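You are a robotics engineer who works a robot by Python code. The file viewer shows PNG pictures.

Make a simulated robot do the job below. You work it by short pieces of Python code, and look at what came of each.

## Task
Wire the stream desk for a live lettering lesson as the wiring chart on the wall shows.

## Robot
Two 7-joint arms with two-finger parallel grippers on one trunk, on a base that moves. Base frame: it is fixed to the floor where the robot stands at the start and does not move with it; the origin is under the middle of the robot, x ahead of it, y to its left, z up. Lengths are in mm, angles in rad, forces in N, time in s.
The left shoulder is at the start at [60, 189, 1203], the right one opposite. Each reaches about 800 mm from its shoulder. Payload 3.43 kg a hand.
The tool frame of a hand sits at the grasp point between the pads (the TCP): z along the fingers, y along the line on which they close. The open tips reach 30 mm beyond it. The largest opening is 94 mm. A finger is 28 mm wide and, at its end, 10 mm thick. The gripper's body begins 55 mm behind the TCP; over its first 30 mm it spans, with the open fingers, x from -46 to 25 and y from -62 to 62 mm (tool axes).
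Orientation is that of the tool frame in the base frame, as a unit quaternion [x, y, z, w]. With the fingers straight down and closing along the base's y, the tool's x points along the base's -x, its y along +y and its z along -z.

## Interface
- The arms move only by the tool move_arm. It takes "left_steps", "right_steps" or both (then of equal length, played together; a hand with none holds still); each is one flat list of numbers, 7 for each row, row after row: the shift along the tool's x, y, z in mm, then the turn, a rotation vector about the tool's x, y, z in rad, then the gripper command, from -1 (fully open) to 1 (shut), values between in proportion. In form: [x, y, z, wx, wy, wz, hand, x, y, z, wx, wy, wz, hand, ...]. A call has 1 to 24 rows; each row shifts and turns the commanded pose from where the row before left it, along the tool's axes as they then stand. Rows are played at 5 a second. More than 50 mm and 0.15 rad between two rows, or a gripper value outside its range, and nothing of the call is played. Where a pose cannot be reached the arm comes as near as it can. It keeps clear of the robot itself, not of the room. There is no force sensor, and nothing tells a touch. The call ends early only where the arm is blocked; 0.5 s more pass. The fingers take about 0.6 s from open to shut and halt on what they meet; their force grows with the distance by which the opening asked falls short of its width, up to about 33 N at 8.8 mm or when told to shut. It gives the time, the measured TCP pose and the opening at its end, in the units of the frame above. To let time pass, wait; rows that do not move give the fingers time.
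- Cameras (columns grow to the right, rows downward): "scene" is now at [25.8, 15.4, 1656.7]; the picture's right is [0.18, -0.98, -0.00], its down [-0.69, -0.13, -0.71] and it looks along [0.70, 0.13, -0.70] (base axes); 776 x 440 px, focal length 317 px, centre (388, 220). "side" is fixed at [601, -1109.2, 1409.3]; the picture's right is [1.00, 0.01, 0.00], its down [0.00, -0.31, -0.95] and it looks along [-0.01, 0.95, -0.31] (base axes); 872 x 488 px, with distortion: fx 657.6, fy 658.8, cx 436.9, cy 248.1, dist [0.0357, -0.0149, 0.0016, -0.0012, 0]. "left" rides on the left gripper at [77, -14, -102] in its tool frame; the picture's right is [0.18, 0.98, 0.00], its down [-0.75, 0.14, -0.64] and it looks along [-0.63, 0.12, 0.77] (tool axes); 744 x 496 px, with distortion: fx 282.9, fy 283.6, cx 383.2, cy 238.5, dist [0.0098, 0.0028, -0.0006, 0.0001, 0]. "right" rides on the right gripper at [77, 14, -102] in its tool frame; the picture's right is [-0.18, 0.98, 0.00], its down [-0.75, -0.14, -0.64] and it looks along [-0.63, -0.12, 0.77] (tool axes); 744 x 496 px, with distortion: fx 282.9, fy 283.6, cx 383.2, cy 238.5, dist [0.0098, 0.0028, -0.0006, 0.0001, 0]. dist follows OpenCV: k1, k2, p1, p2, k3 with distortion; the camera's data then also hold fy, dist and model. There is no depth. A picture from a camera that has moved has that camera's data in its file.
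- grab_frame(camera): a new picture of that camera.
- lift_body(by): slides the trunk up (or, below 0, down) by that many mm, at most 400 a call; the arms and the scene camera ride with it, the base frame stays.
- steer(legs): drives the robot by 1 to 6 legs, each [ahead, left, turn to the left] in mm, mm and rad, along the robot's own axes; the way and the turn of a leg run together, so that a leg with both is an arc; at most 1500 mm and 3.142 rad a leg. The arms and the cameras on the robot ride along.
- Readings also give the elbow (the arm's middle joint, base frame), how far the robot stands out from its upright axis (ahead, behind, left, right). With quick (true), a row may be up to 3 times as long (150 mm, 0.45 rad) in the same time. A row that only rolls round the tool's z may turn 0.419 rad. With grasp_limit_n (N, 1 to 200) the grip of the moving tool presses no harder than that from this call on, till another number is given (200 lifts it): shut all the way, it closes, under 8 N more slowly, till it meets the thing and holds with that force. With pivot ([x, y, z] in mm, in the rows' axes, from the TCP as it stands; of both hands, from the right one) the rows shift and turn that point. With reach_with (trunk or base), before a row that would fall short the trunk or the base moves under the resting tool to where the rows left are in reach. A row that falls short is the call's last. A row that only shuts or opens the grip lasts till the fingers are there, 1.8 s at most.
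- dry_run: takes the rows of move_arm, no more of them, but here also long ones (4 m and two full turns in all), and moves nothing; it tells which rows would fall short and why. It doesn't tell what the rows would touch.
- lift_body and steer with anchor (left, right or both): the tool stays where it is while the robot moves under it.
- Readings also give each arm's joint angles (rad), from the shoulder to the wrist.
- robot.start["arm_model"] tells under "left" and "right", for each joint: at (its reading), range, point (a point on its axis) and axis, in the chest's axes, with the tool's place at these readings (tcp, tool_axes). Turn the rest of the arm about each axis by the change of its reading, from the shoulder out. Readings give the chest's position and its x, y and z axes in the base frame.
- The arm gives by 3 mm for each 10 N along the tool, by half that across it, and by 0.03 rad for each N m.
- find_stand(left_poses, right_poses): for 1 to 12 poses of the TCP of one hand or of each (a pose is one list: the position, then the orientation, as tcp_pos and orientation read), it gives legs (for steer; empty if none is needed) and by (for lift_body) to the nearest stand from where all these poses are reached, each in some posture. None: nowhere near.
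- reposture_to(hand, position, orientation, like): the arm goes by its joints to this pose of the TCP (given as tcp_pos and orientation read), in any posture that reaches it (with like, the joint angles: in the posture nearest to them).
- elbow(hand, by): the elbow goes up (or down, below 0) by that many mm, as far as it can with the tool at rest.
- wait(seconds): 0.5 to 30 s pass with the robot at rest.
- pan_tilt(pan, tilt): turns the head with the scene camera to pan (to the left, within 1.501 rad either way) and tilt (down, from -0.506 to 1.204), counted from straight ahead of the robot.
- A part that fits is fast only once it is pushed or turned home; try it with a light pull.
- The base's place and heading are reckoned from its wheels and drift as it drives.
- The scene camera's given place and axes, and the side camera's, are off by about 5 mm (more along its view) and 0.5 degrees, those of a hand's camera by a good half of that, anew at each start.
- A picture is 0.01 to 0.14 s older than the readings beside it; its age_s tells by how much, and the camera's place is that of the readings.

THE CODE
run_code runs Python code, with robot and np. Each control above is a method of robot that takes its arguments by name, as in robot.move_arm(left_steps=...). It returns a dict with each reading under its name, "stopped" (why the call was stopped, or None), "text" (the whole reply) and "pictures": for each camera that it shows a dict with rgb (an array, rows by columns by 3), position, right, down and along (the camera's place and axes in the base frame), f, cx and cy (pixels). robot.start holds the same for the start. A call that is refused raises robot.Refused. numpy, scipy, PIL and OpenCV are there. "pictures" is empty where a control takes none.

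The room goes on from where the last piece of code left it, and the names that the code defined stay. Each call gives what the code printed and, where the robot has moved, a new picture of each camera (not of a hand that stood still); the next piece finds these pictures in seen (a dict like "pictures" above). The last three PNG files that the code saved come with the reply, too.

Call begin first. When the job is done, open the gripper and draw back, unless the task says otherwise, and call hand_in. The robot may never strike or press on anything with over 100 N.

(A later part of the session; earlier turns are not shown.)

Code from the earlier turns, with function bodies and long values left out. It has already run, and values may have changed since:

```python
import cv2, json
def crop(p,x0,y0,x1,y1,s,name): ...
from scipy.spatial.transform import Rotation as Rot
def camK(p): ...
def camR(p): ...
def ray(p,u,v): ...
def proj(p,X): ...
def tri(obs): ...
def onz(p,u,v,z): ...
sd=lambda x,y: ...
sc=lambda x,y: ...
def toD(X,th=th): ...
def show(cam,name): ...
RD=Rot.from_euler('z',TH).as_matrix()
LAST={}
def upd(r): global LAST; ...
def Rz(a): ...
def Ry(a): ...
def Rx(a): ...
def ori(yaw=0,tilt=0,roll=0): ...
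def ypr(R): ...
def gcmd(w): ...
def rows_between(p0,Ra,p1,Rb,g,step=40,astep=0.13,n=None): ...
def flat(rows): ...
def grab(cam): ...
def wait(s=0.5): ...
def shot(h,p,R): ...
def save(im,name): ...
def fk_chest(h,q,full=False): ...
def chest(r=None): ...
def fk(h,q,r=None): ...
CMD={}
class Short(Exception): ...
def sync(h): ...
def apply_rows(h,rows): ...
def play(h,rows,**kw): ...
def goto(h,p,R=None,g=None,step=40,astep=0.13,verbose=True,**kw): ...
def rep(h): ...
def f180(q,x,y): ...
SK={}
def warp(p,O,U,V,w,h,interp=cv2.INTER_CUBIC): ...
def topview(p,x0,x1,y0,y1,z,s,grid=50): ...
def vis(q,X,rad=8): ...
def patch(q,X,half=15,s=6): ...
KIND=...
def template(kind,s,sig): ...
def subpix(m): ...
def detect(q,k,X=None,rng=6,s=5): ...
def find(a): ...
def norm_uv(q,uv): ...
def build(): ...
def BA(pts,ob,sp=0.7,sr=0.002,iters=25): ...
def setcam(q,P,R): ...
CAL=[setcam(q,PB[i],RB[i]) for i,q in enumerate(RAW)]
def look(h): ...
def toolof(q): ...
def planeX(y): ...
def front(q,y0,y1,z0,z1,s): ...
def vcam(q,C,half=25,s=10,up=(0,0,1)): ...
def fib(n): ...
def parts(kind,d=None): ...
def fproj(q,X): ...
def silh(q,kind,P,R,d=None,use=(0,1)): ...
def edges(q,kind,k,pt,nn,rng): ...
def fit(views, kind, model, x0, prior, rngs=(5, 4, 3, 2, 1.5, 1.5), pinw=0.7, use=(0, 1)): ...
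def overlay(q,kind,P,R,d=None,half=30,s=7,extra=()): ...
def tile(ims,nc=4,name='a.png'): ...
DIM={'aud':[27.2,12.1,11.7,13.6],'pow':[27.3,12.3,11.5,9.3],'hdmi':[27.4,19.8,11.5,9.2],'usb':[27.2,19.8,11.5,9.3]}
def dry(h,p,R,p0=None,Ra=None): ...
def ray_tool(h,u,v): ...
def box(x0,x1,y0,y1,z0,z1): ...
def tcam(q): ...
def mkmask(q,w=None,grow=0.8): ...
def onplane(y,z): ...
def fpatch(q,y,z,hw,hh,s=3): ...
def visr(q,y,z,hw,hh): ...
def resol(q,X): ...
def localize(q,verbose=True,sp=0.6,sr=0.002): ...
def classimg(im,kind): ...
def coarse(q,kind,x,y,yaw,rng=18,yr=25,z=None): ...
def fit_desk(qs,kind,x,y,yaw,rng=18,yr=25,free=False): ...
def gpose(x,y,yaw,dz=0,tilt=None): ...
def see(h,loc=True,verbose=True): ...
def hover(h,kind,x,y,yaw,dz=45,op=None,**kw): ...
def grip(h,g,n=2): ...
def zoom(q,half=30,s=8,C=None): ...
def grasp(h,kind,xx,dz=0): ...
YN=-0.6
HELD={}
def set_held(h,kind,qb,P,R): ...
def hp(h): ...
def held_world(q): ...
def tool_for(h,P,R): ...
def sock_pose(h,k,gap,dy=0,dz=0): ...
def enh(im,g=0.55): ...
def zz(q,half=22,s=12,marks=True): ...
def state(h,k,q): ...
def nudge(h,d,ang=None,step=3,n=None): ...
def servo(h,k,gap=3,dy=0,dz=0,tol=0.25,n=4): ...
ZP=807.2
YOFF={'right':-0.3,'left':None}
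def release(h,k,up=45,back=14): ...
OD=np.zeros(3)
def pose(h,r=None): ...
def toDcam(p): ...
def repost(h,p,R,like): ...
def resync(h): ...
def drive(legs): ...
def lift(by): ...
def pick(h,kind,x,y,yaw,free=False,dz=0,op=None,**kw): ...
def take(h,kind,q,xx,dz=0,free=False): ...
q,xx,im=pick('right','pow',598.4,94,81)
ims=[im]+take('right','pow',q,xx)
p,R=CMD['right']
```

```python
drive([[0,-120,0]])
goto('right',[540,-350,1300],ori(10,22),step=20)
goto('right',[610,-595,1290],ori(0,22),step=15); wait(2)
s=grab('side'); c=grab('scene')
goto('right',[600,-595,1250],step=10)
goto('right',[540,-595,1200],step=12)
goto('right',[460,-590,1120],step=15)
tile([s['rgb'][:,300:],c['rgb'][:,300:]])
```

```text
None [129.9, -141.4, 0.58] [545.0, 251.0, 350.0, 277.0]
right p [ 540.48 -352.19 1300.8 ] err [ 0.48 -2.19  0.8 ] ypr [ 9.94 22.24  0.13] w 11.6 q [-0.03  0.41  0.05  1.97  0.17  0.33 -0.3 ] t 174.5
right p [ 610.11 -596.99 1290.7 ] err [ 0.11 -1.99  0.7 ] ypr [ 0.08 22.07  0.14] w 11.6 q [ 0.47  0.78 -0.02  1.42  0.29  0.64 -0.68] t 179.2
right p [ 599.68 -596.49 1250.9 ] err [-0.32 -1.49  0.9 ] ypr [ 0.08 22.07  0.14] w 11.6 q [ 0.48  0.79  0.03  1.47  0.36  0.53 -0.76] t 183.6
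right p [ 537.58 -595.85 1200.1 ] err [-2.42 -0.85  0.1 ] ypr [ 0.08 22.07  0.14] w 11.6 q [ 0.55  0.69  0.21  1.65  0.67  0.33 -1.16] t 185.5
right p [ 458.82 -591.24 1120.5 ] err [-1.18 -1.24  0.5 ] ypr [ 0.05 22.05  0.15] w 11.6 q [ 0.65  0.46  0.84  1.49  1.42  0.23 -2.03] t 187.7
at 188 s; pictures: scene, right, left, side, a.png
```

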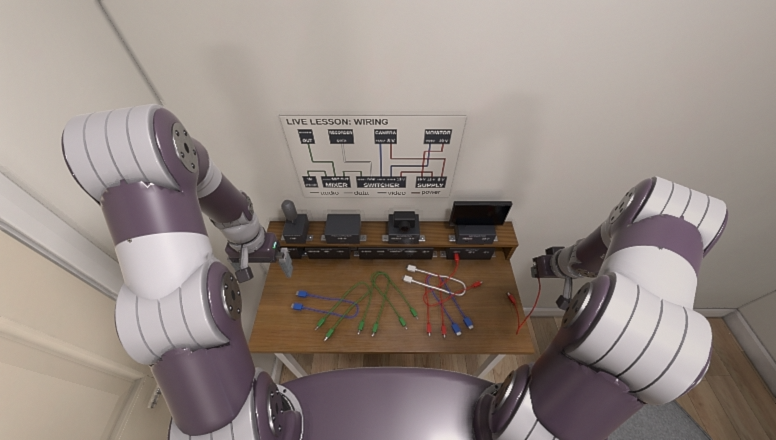

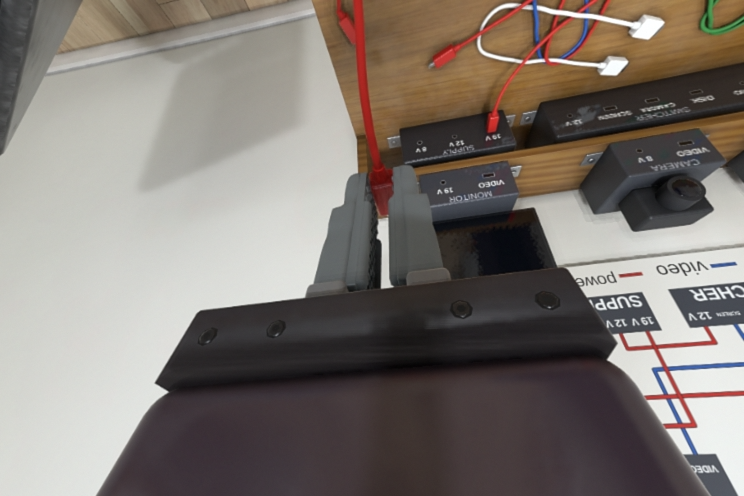

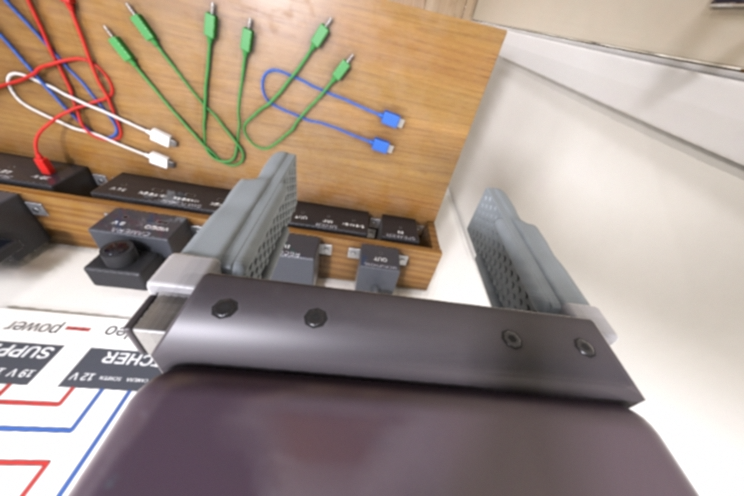

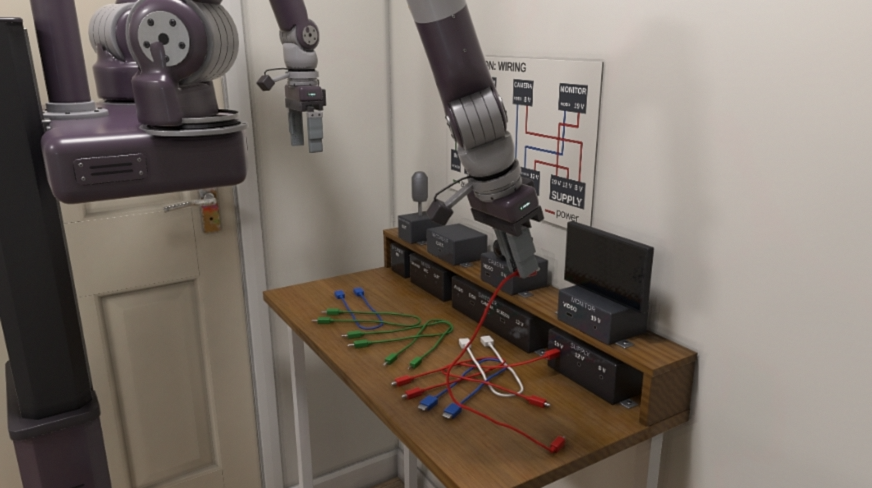

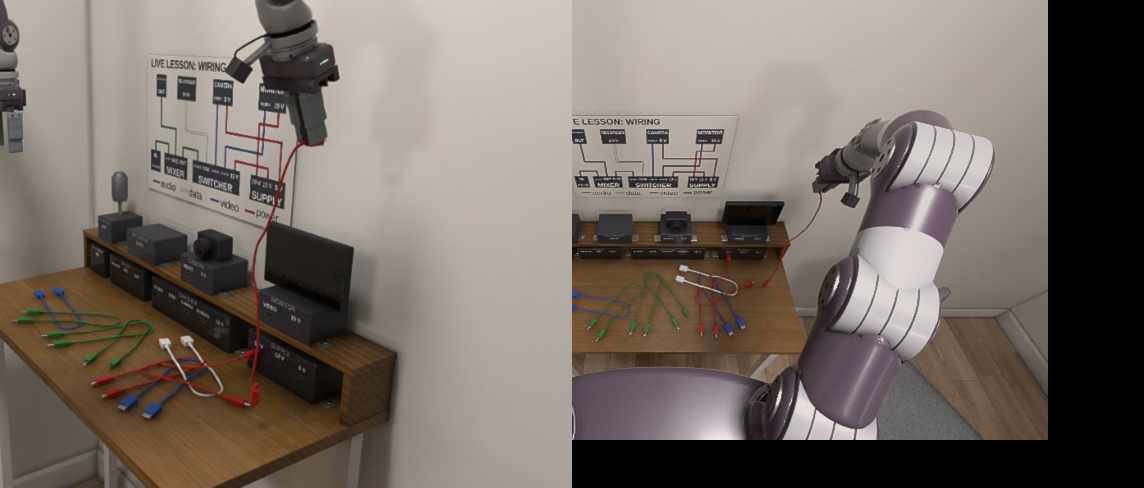

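```python
goto('right',[490,-560,1070],step=15)
c0=CMD['right']
r=upd(robot.lift_body(by=-200,anchor='right')); print(r['stopped'],r['trunk travel left (down, up)']); wait(); resync('left');resync('right'); rep('right')
goto('right',[540,-550,950],ori(0,22),step=15)
goto('right',*sock_pose('right','SU_8',25),step=15)
q=see('right'); state('right','SU_8',q)
tile([zz(HELD['right']['qb']),zz(q)])
```

```text
right p [ 489.67 -560.76 1071.2 ] err [-0.33 -0.76  1.2 ] ypr [ 0.08 22.07  0.14] w 11.6 q [ 0.53  0.56  1.    1.25  1.55  0.19 -2.05] t 189.5
None [-775.0, 215.0]
right p [ 488.91 -559.54 1070.1 ] err [-0.86 -0.15  0.73] ypr [ 0.05 22.05  0.15] w 11.6 q [ 0.53  0.41  0.2   1.92  0.63  0.34 -1.1 ] t 194.3
right p [ 540.36 -552.36  951.4 ] err [ 0.36 -2.36  1.4 ] ypr [ 0.05 22.05  0.15] w 11.6 q [ 0.45  0.66  0.47  1.55  0.99  0.2  -1.4 ] t 196.6
right p [ 620.31 -553.69  871.5 ] err [-1.08 -1.74  0.63] ypr [-0.85 21.93 -0.13] w 11.6 q [ 0.38  1.19  0.11  1.28  0.6   0.23 -0.93] t 198.7
 loc right n 10 1 dx [-0.55  0.11 -0.29 -0.11  1.15  0.42] res 0.05
  tip [-26.85  -1.87  -0.23] ang [-0.17 -0.   -0.23] cmd [-25.  -0.  -0.] lag [1.85 1.87 0.23] w 11.6
at 199 s; pictures: scene, right, left, side, a.png
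```

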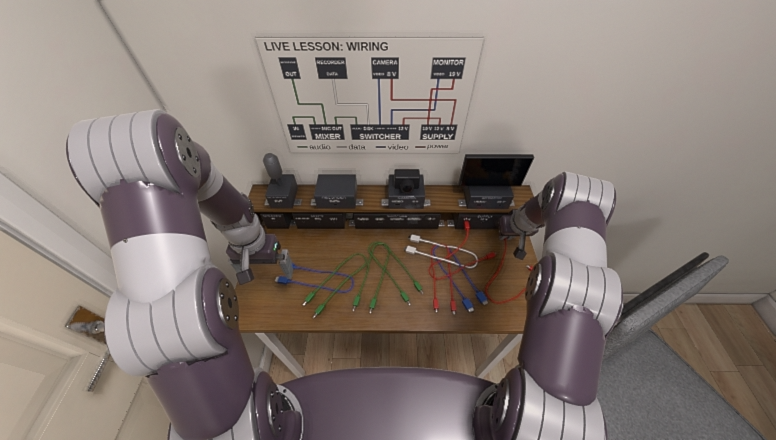

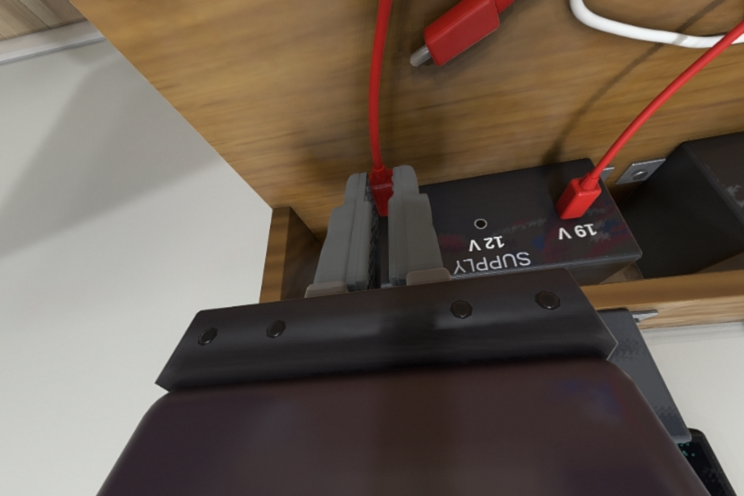

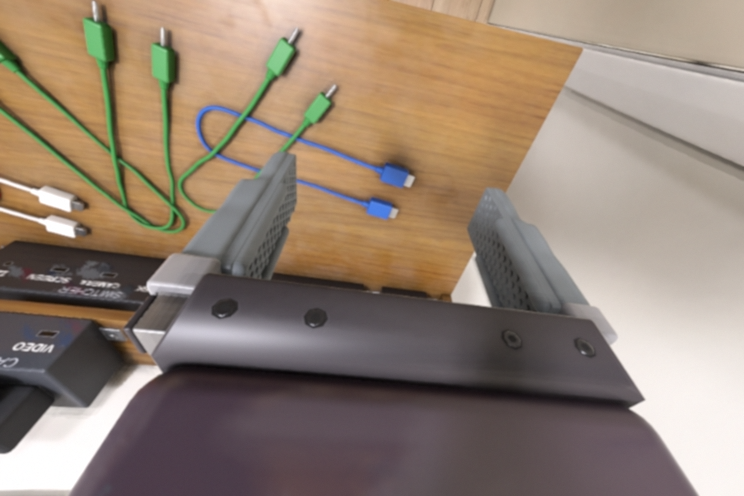

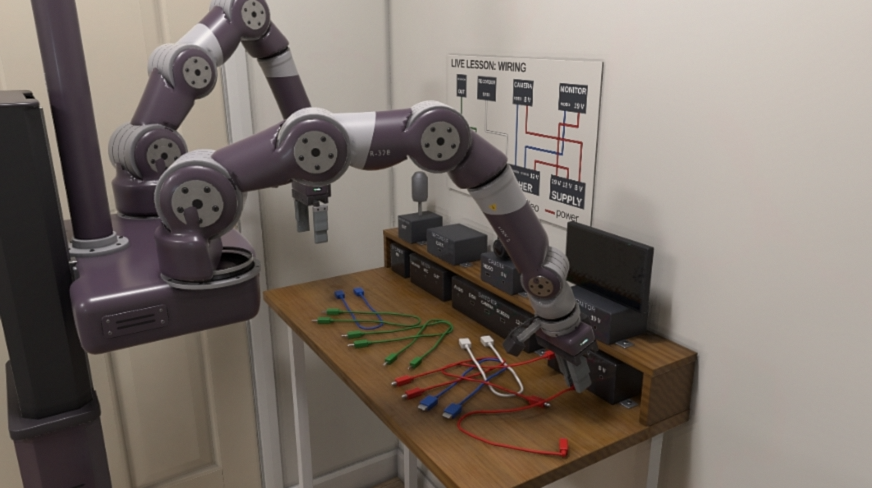

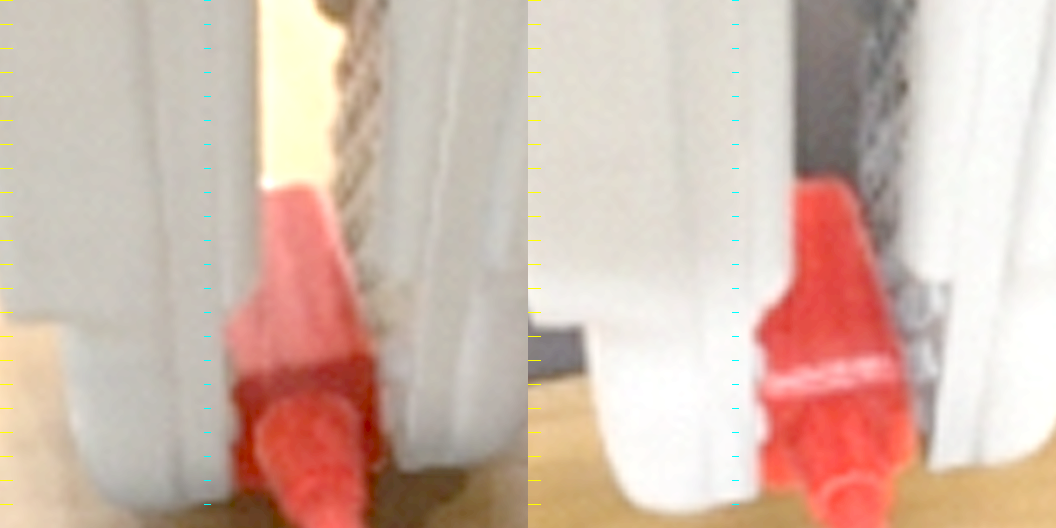

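```python
def insert(h,k,dy=0,dz=0,maxlag=7.5):
    Lp=DIM[KIND[k]][3]
    q,e=servo(h,k,gap=3,dy=dy,dz=dz); _,_,ec=state(h,k,q); base=ec-e; HELD[h]['base']=base; HELD[h]['q0']=q
    nudge(h,[-e[0]+3.5,0,0],step=2); prev=None; ok=False; relaxed=0
    for i in range(14):
        q=see(h,verbose=False); e,ang,ec=state(h,k,q); lag=ec-e-base
        if prev is not None and e[0]>Lp-2.2 and e[0]-prev<0.3 and lag[0]>4.5: ok=True;break
        if lag[0]>maxlag or (lag[0]>3.2 and e[0]<1.6): print('BLOCKED'); break
        d=np.array([2.0 if lag[0]>2.5 else 2.5,0,0])
        if e[0]>2.0: d[1]=-0.7*lag[1]; d[2]=-0.7*(lag[2]+0.1*max(lag[0],0))
        prev=e[0]; nudge(h,d,step=1.2)
    HELD[h]['q1']=q
    if not ok:
        nudge(h,[-max(lag[0]-0.5,0),0,0],step=2); return False
    d0=e[0]; nudge(h,[-lag[0]-1.8,0,0],step=2); q=see(h,verbose=False); e,_,ec=state(h,k,q)
    nudge(h,[2.3,0,0],step=2)
    print('pull test: moved',round(d0-e[0],2)); return d0-e[0]<0.5
def finish(h,k,side=25,**kw):
    ok=insert(h,k,**kw); ims=[zz(HELD[h]['q0'],s=9),zz(HELD[h]['q1'],s=9)]
    if ok:
        release(h,k); 
        p,R=CMD[h]; goto(h,p+[-10,0,5],g=gcmd(70),verbose=False); q=see(h)
        ims.append(overlay(q,KIND[k],SK[k],Rz(YN),s=7,half=28))
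    print('OK',ok); return ims
tile(finish('right','SU_8'))
```

```text
loc right n 10 1 dx [-0.55  0.1  -0.27 -0.04  1.11  0.39] res 0.05
  tip [-26.84  -1.88  -0.2 ] ang [-0.17 -0.   -0.23] cmd [-25.  -0.  -0.] lag [1.84 1.88 0.2 ] w 11.6
  tip [-2.73  0.44 -0.75] ang [-0.21  0.17 -0.19] cmd [-1.16  1.88  0.2 ] lag [1.57 1.44 0.95] w 11.6
  tip [-3.01 -0.02  0.11] ang [-0.22  0.02 -0.21] cmd [-1.43  1.44  0.95] lag [1.58 1.46 0.84] w 11.6
  tip [-3.01 -0.02  0.11] ang [-0.22  0.02 -0.21] cmd [-1.43  1.44  0.95] lag [1.58 1.46 0.84] w 11.6
  tip [1.58 0.02 0.12] ang [-0.13  0.27 -0.2 ] cmd [5.08 1.44 0.95] lag [3.51 1.42 0.83] w 11.6
  tip [2.52 0.03 0.13] ang [-0.17  0.39 -0.25] cmd [7.58 1.44 0.95] lag [5.06 1.41 0.82] w 11.6
  tip [3.72 0.03 0.09] ang [-0.11  0.52 -0.24] cmd [9.58 1.48 0.72] lag [5.87 1.44 0.63] w 11.6
  tip [4.48 0.04 0.05] ang [-0.11  0.68 -0.18] cmd [11.58  1.49  0.57] lag [7.1  1.45 0.52] w 11.6
  tip [ 8.23 -0.02  0.11] ang [-0.16  0.64 -0.24] cmd [13.58  1.5   0.41] lag [5.35 1.52 0.3 ] w 11.6
  tip [ 8.64 -0.02  0.04] ang [-0.11  0.67 -0.23] cmd [15.58  1.46  0.52] lag [6.94 1.48 0.48] w 11.6
  tip [ 8.7  -0.01  0.03] ang [-0.13  0.82 -0.13] cmd [17.58  1.45  0.4 ] lag [8.88 1.46 0.38] w 11.6
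  tip [8.8  0.01 0.07] ang [-0.19 -0.25 -0.12] cmd [8.48 1.45 0.4 ] lag [-0.31  1.44  0.33] w 11.6
pull test: moved -0.1
 loc right n 7 0 dx [-0.6   0.48 -0.85  1.1   2.61  0.27] res 0.05
OK True
at 218 s; pictures: scene, right, side, a.png
```

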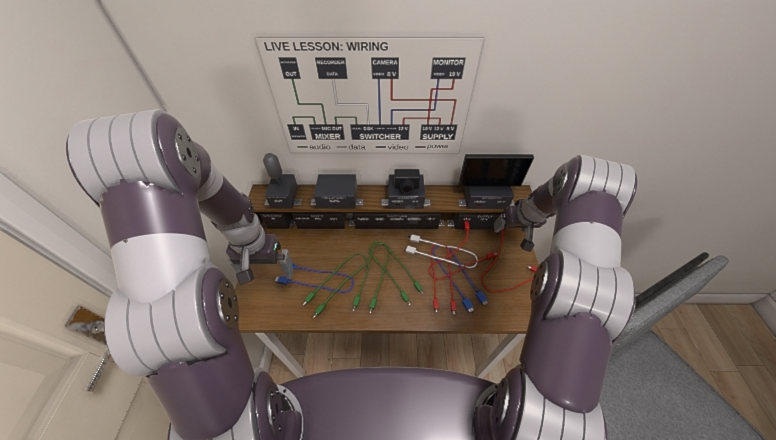

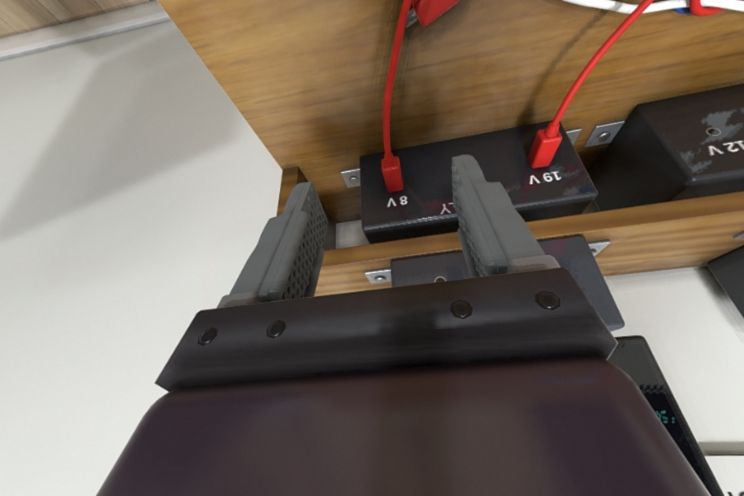

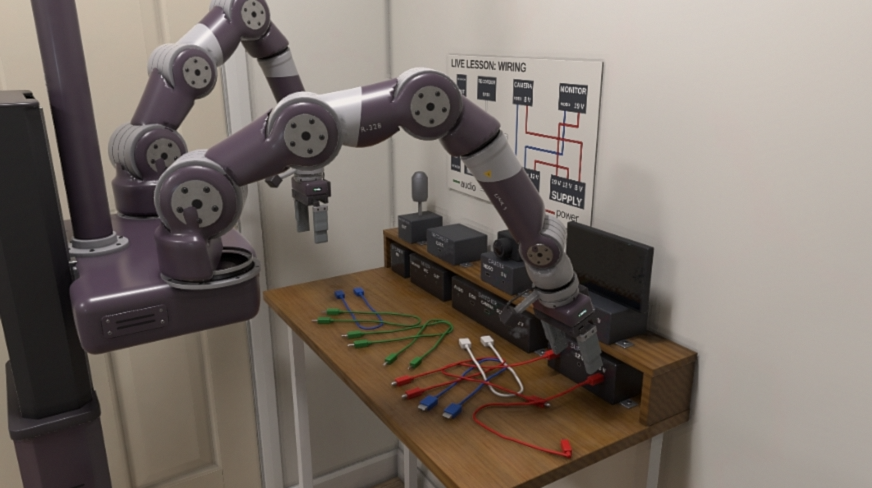

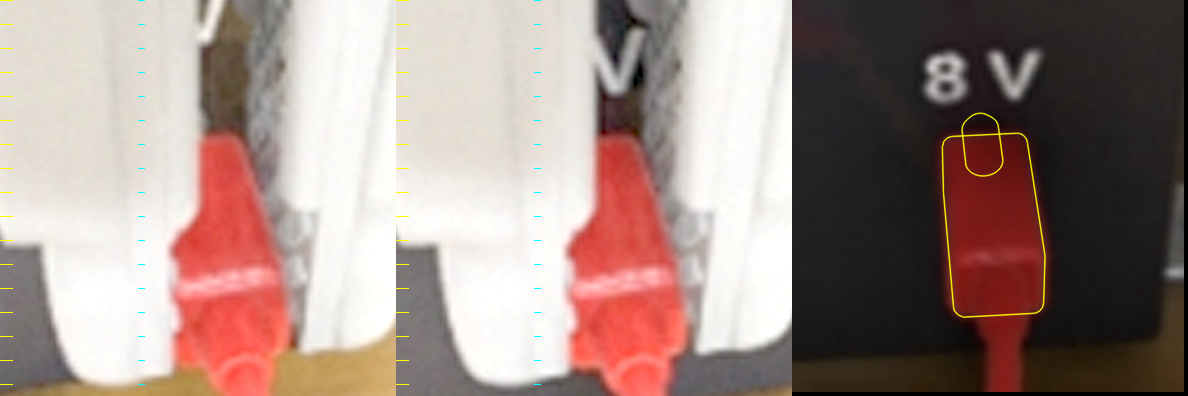

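```python
def mosaic(qs,x0,x1,y0,y1,s=2.2,z=806):
    acc=None
    for q in qs:
        im=topview(q,x0,x1,y0,y1,z,s,grid=0); mk=topview(dict(q,rgb=cv2.erode(q['mask'],np.ones((7,7)))),x0,x1,y0,y1,z,s,grid=0)>250
        if acc is None: acc=im*mk[...,None]; have=mk
        else: new=mk&~have; acc[new]=im[new]; have=have|mk
    acc=np.ascontiguousarray(acc)
    for y in np.arange(np.ceil(y0/50)*50,y1+1,50):
        u=int(round((y1-y)*s)); cv2.putText(acc,'%d'%y,(u+2,12),0,0.4,(255,255,0),1)
        for x in np.arange(np.ceil(x0/50)*50,x1+1,50): cv2.drawMarker(acc,(u,int(round((x1-x)*s))),(0,255,255),cv2.MARKER_CROSS,6,1)
    for x in np.arange(np.ceil(x0/50)*50,x1+1,50): cv2.putText(acc,'%d'%x,(2,int(round((x1-x)*s))-2),0,0.4,(255,255,0),1)
    return acc
def overview(h,ys,x=440,z=1010,name='a.png',wide=200,tilt=0):
    qs=[]
    for y in ys:
        goto(h,[x,y,z],ori(0,tilt),g=1,verbose=False); qs.append(see(h,False))
    save(mosaic(qs,335,700,max(min(ys)-wide,-670),min(max(ys)+wide,280)),name); return qs
p,R=CMD['right']; goto('right',p+[-40,0,60],verbose=False)
OV=overview('right',[-500,-360])
```

```text
at 222 s; pictures: scene, right, side, a.png
```

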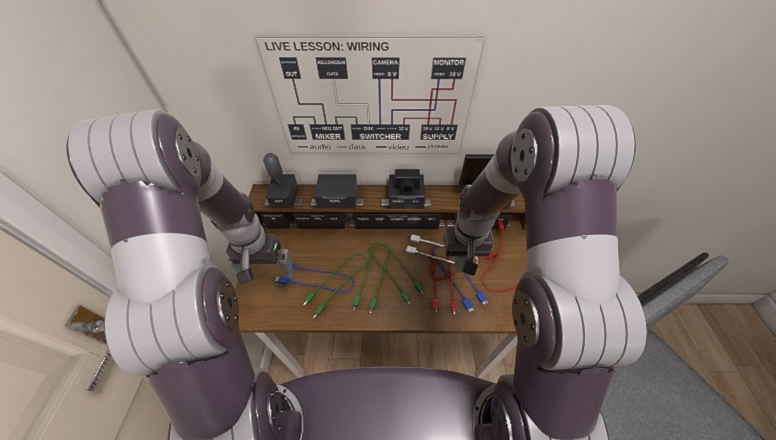

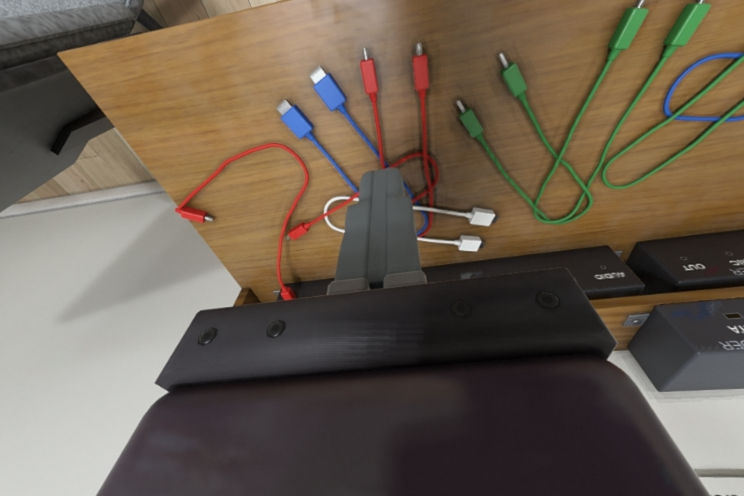

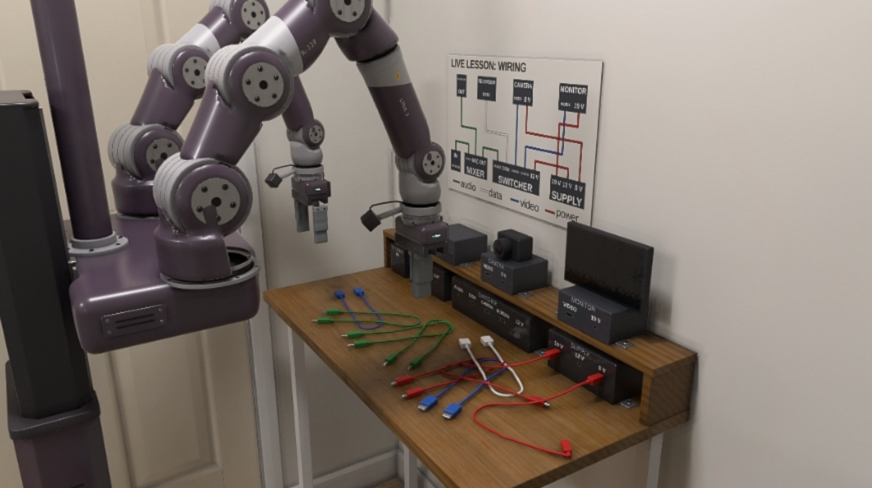

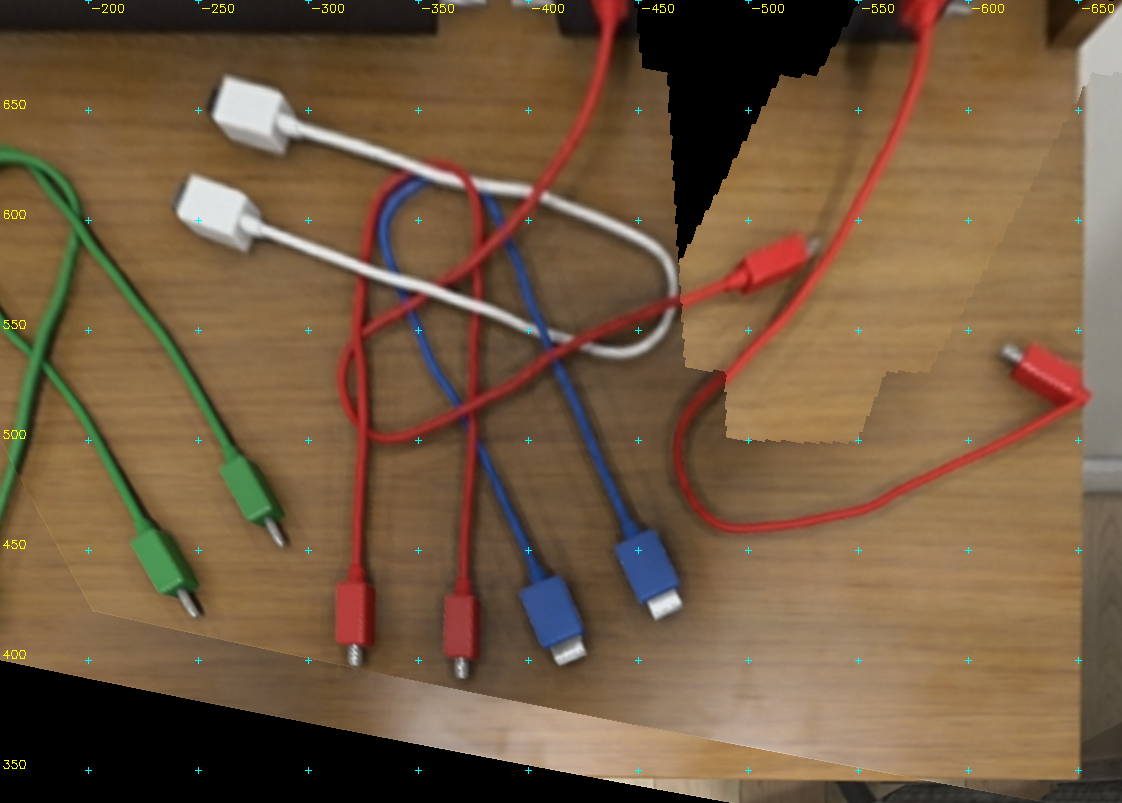

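```python
goto('right',[540,-300,930],ori(40,15),g=gcmd(44),verbose=False)
q,xx,im=pick('right','usb',605.2,-248.8,74,free=True)
x2,P,R=fit_desk([q,CAL[20],CAL[6],CAL[25],CAL[19]],'usb',*xx[:3],rng=5,yr=5,free=True)
tile([im]+[overlay(v,'usb',P,R,s=6) for v in(q,CAL[20],CAL[6])])
```

```text
right p [ 598.9  -276.89  880.8 ] err [ 1.28 -1.66  0.2 ] ypr [73.95 21.79  0.17] w 44.3 q [-0.05  1.07  0.3   1.18  0.7   0.57 -1.83] t 225.4
 plug usb [ 606.71 -249.83   67.69    0.86   -4.07   -0.06] e 0.17 n 141 coarse 0.80
 plug usb [ 606.21 -249.18   69.96   -0.92   -6.35   -0.02] e 0.32 n 724 coarse 0.70
at 226 s; pictures: scene, right, side, a.png
```

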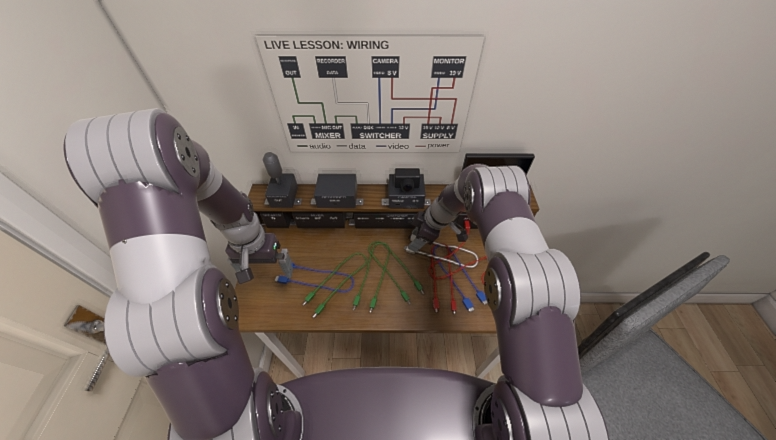

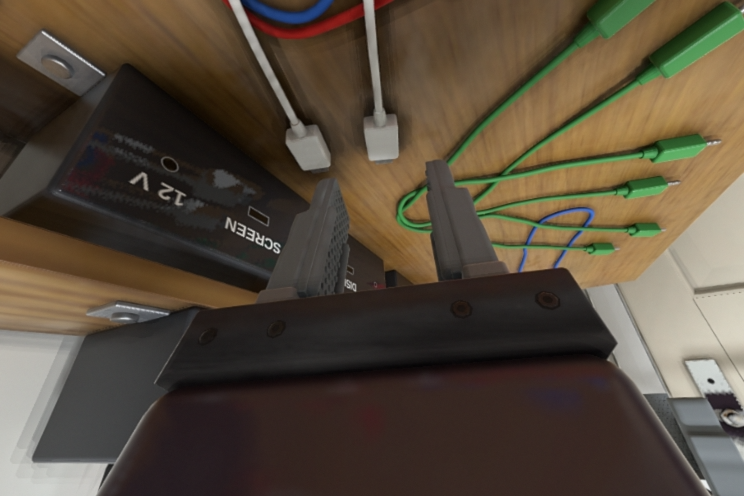

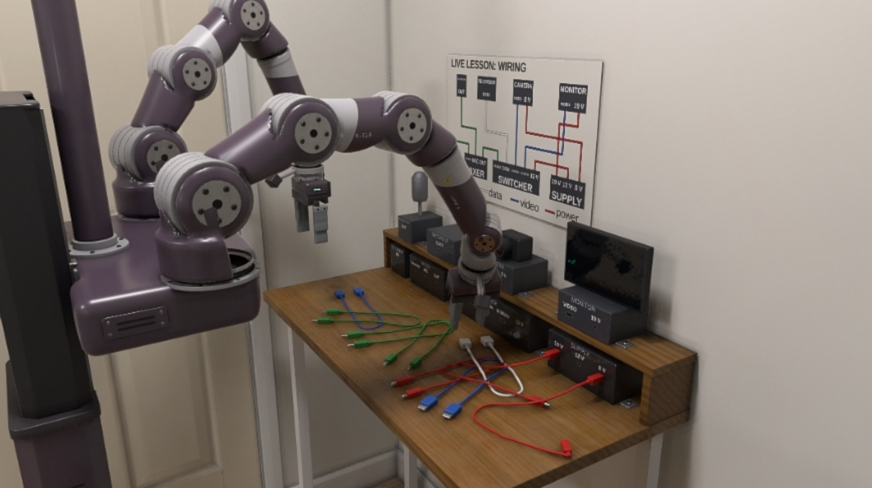

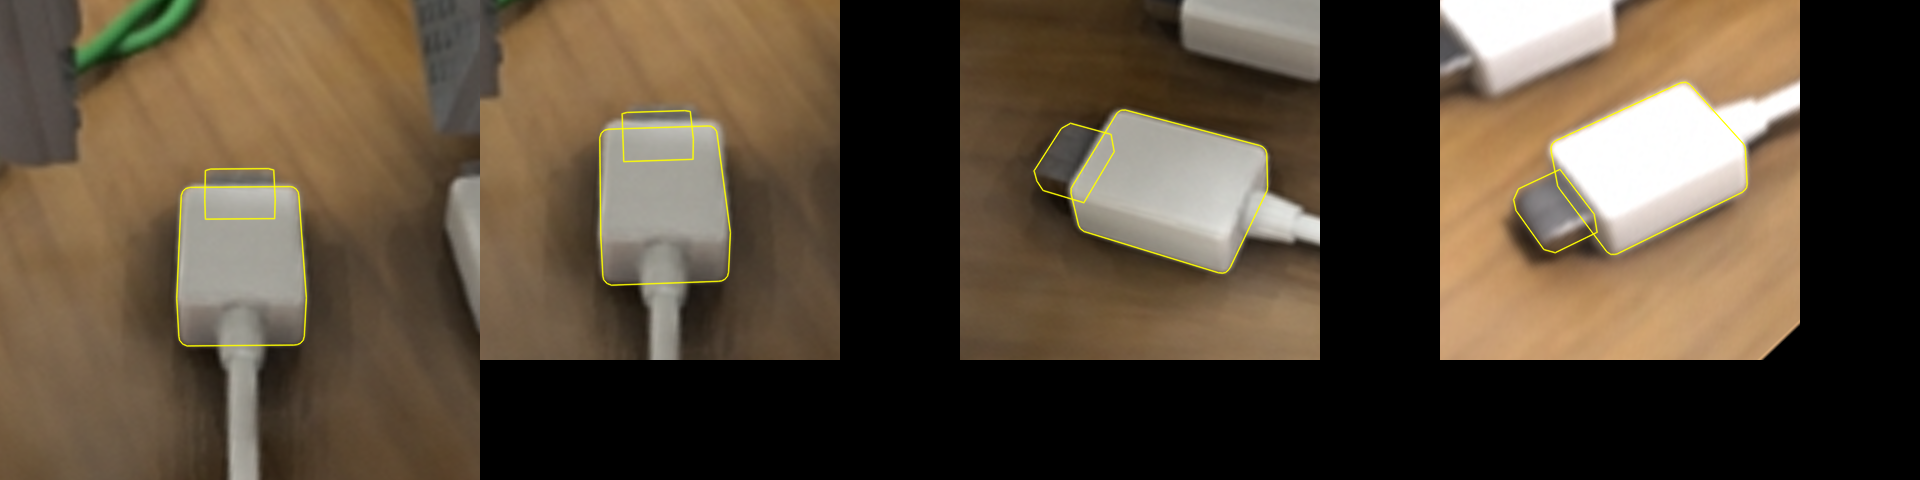

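```python
def fit_desk(qs,kind,x,y,yaw,rng=18,yr=25,free=False):
    qs=qs if isinstance(qs,list) else [qs]
    cx,cy,ca,sc_=coarse(qs[0],kind,x,y,yaw,rng,yr)
    mdl=lambda x:(np.array([x[0],x[1],ZP+x[3]]),Rz(x[2])@Ry(-x[4])@Rx(x[5]),None)
    wz=np.array([5,1,1]) if not free else np.array([5,0.05,0.15]) if free is True else np.array([0.2,0.03,0.03])
    xx,e,n=fit(qs,kind,mdl,[cx,cy,ca,0,0,0],lambda x:x[3:]*wz,rngs=(4,3,2,1.5,1.5))
    print(' plug',kind,xx,'e %.2f n %d coarse %.2f'%(e,n,sc_)); return xx,mdl(xx)[0],mdl(xx)[1]
xx,P,R=fit_desk(q,'usb',*xx[:3],rng=5,yr=5,free=True)
ims=take('right','usb',q,xx,free=True)
p,R=CMD['right']; goto('right',p+[-3,10,40],step=10)
goto('right',[570,-220,960],step=12); s1=grab('side')
goto('right',[560,-190,1040],step=12)
tile(ims+[cv2.resize(s1['rgb'][230:440,380:620],None,fx=2,fy=2)])
```

```text
plug usb [ 606.49 -250.27   67.74   -0.07  -26.22    0.36] e 0.36 n 119 coarse 0.70
 at bottom [0.06 0.64 0.35]
 plug usb [ 606.04 -249.95   67.06   -0.03   -6.07   -0.87] e 0.27 n 142 coarse 0.64
 held [-14.4    0.51  36.74] pitch -5.85
 w 18.7
right p [ 592.99 -266.57  876.8 ] err [-0.24 -2.07  1.46] ypr [67.69 21.95  0.03] w 18.7 q [-0.08  1.03  0.35  1.21  0.79  0.49 -1.79] t 231.9
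right p [ 569.49 -219.96  962.  ] err [-0.51  0.04  2.  ] ypr [67.69 21.95  0.03] w 18.7 q [-0.18  0.78  0.34  1.41  0.72  0.5  -1.62] t 234.2
right p [ 559.83 -191.28 1040.3 ] err [-0.17 -1.28  0.3 ] ypr [67.69 21.95  0.03] w 18.7 q [-0.25  0.63  0.27  1.5   0.57  0.59 -1.38] t 236.2
at 236 s; pictures: scene, right, side, a.png
```

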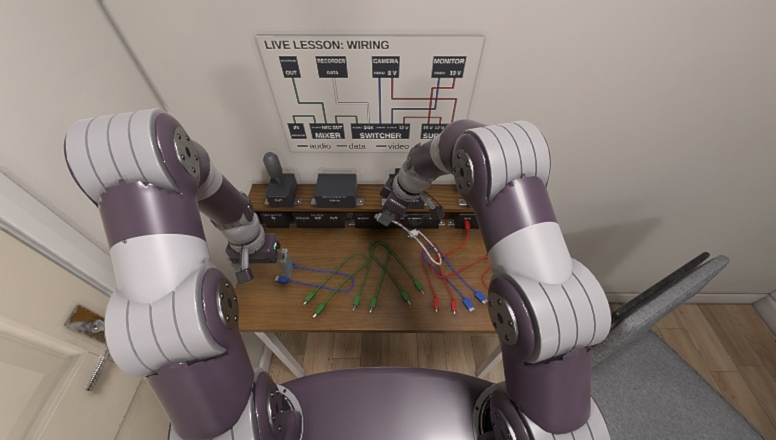

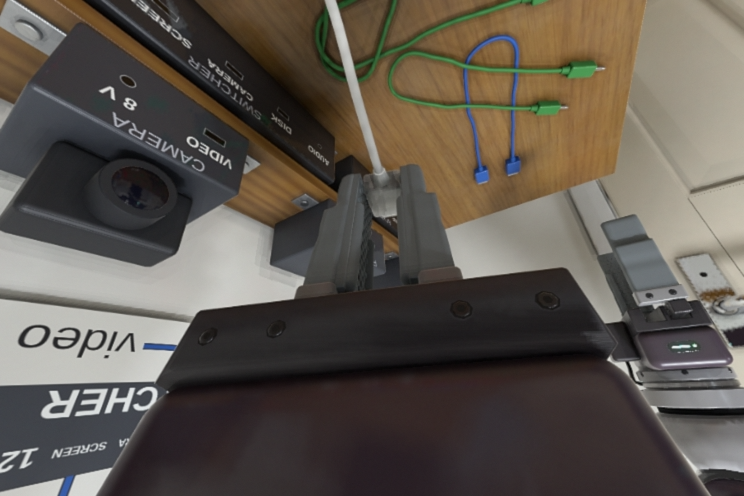

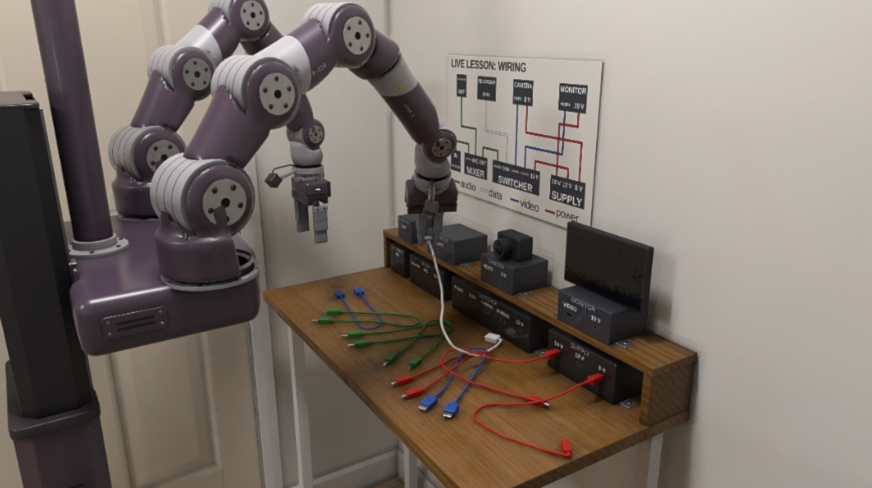

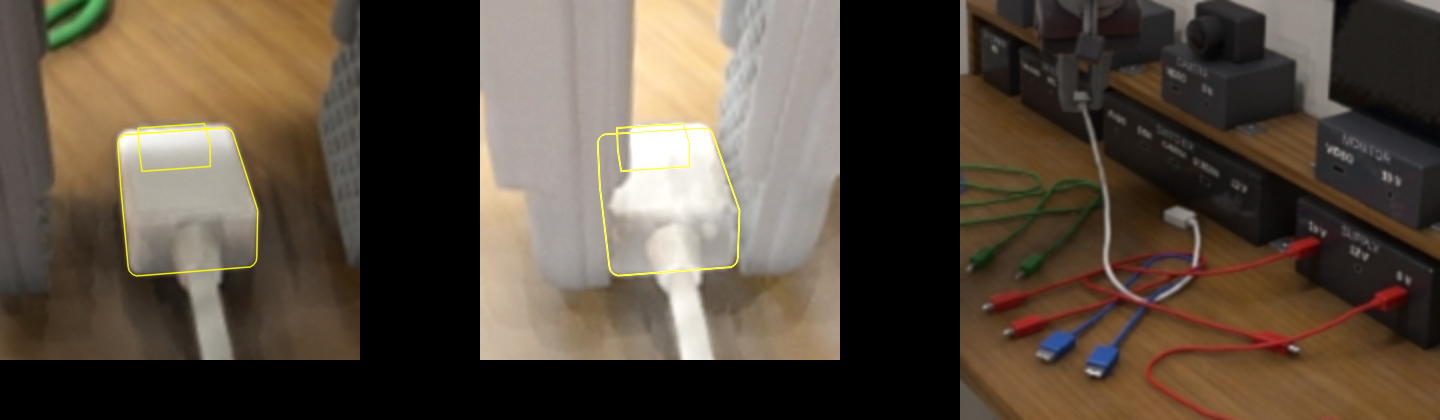

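```python
def sidecrop(x0=360,y0=220,x1=620,y1=460,s=2):
    return cv2.resize(grab('side')['rgb'][y0:y1,x0:x1],None,fx=s,fy=s,interpolation=cv2.INTER_CUBIC)
ims=[]
goto('right',[560,-230,1090],ori(55,22),step=10); ims.append(sidecrop())
goto('right',[565,-260,1140],ori(45,22),step=10); ims.append(sidecrop())
goto('right',[570,-280,1180],ori(35,22),step=10); ims.append(sidecrop())
tile(ims)
```

```text
right p [ 560.29 -232.35 1091.4 ] err [ 0.29 -2.35  1.4 ] ypr [55.21 22.11  0.06] w 18.7 q [-0.18  0.49  0.24  1.6   0.49  0.59 -1.16] t 238.0
right p [ 564.85 -261.16 1141.5 ] err [-0.15 -1.16  1.5 ] ypr [44.94 21.81 -0.04] w 18.7 q [-0.14  0.41  0.17  1.61  0.37  0.66 -0.9 ] t 239.5
right p [ 569.39 -280.51 1181.6 ] err [-0.61 -0.51  1.6 ] ypr [35.06 21.71  0.18] w 18.7 q [-0.12  0.37  0.12  1.6   0.27  0.73 -0.66] t 241.0
at 241 s; pictures: scene, right, side, a.png
```

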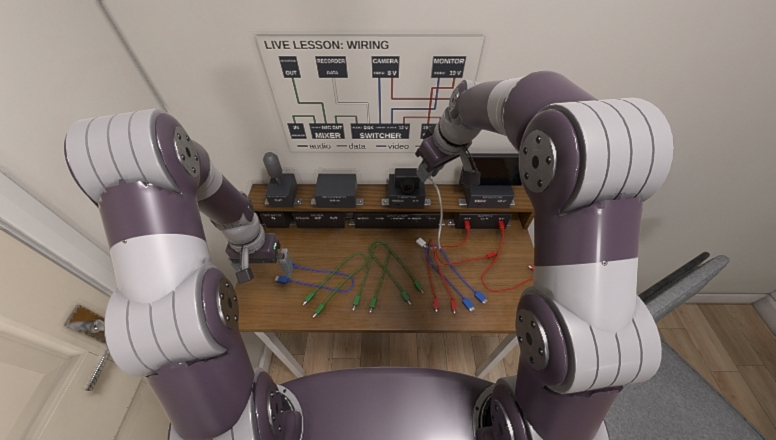

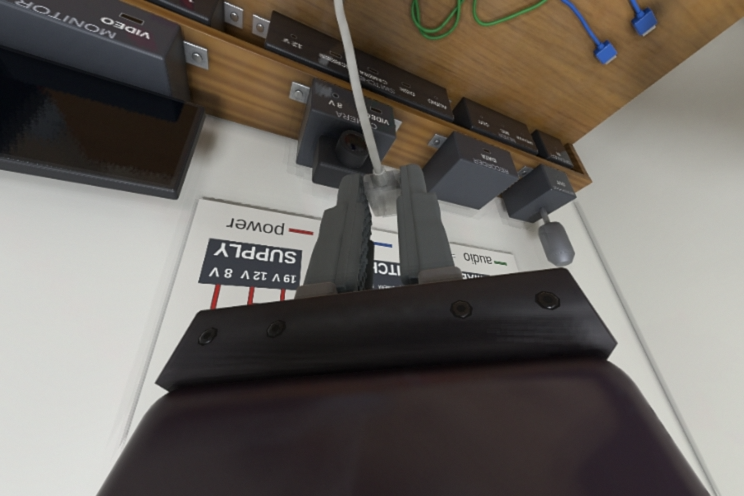

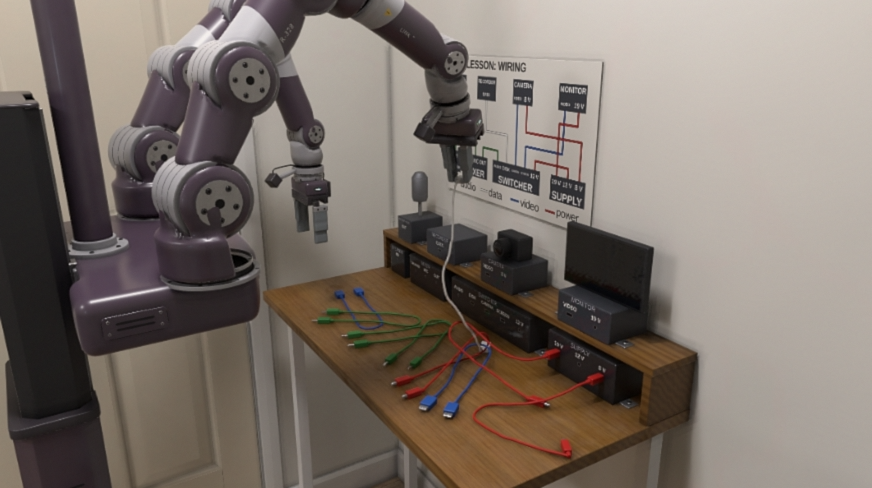

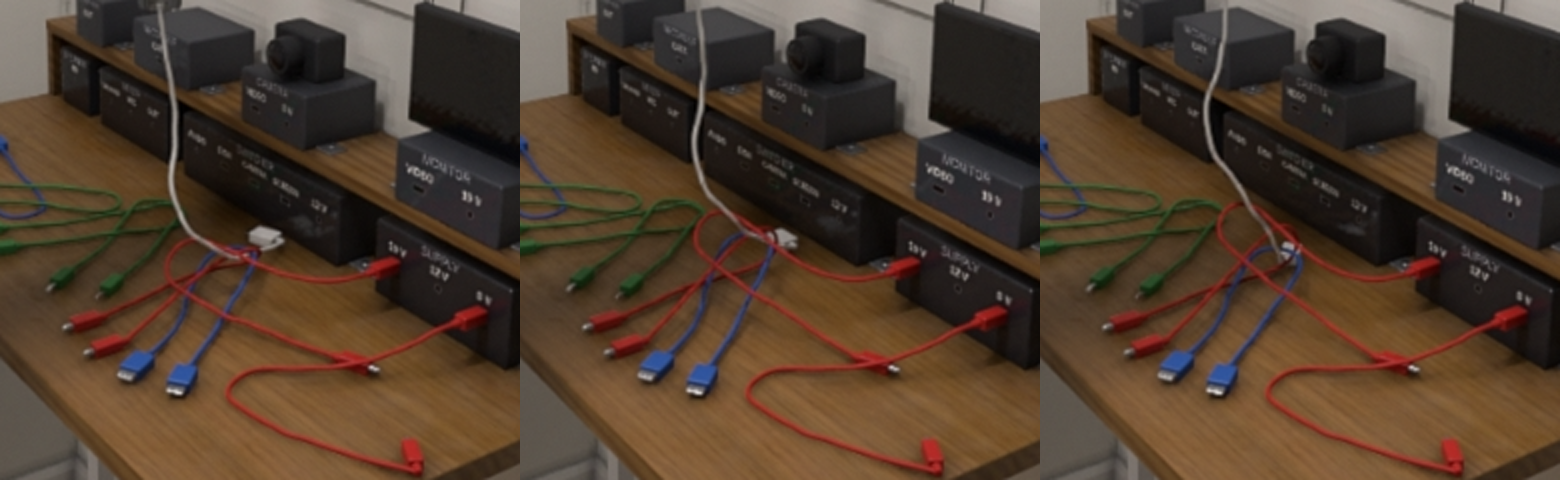

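```python
ims=[]
for by in(40,40,35):
    lift(by); ims.append(sidecrop())
tile(ims); rep('right')
```

```text
None [-817.0, 173.0]
None [-857.0, 133.0]
None [-892.0, 98.0]
right p [ 571.96 -279.69 1297.  ] err [ 1.47 -0.08  0.85] ypr [35.06 21.71  0.18] w 18.7 q [-0.12  0.38  0.1   1.61  0.27  0.73 -0.66] t 246.7
at 248 s; pictures: scene, right, left, side, a.png
```

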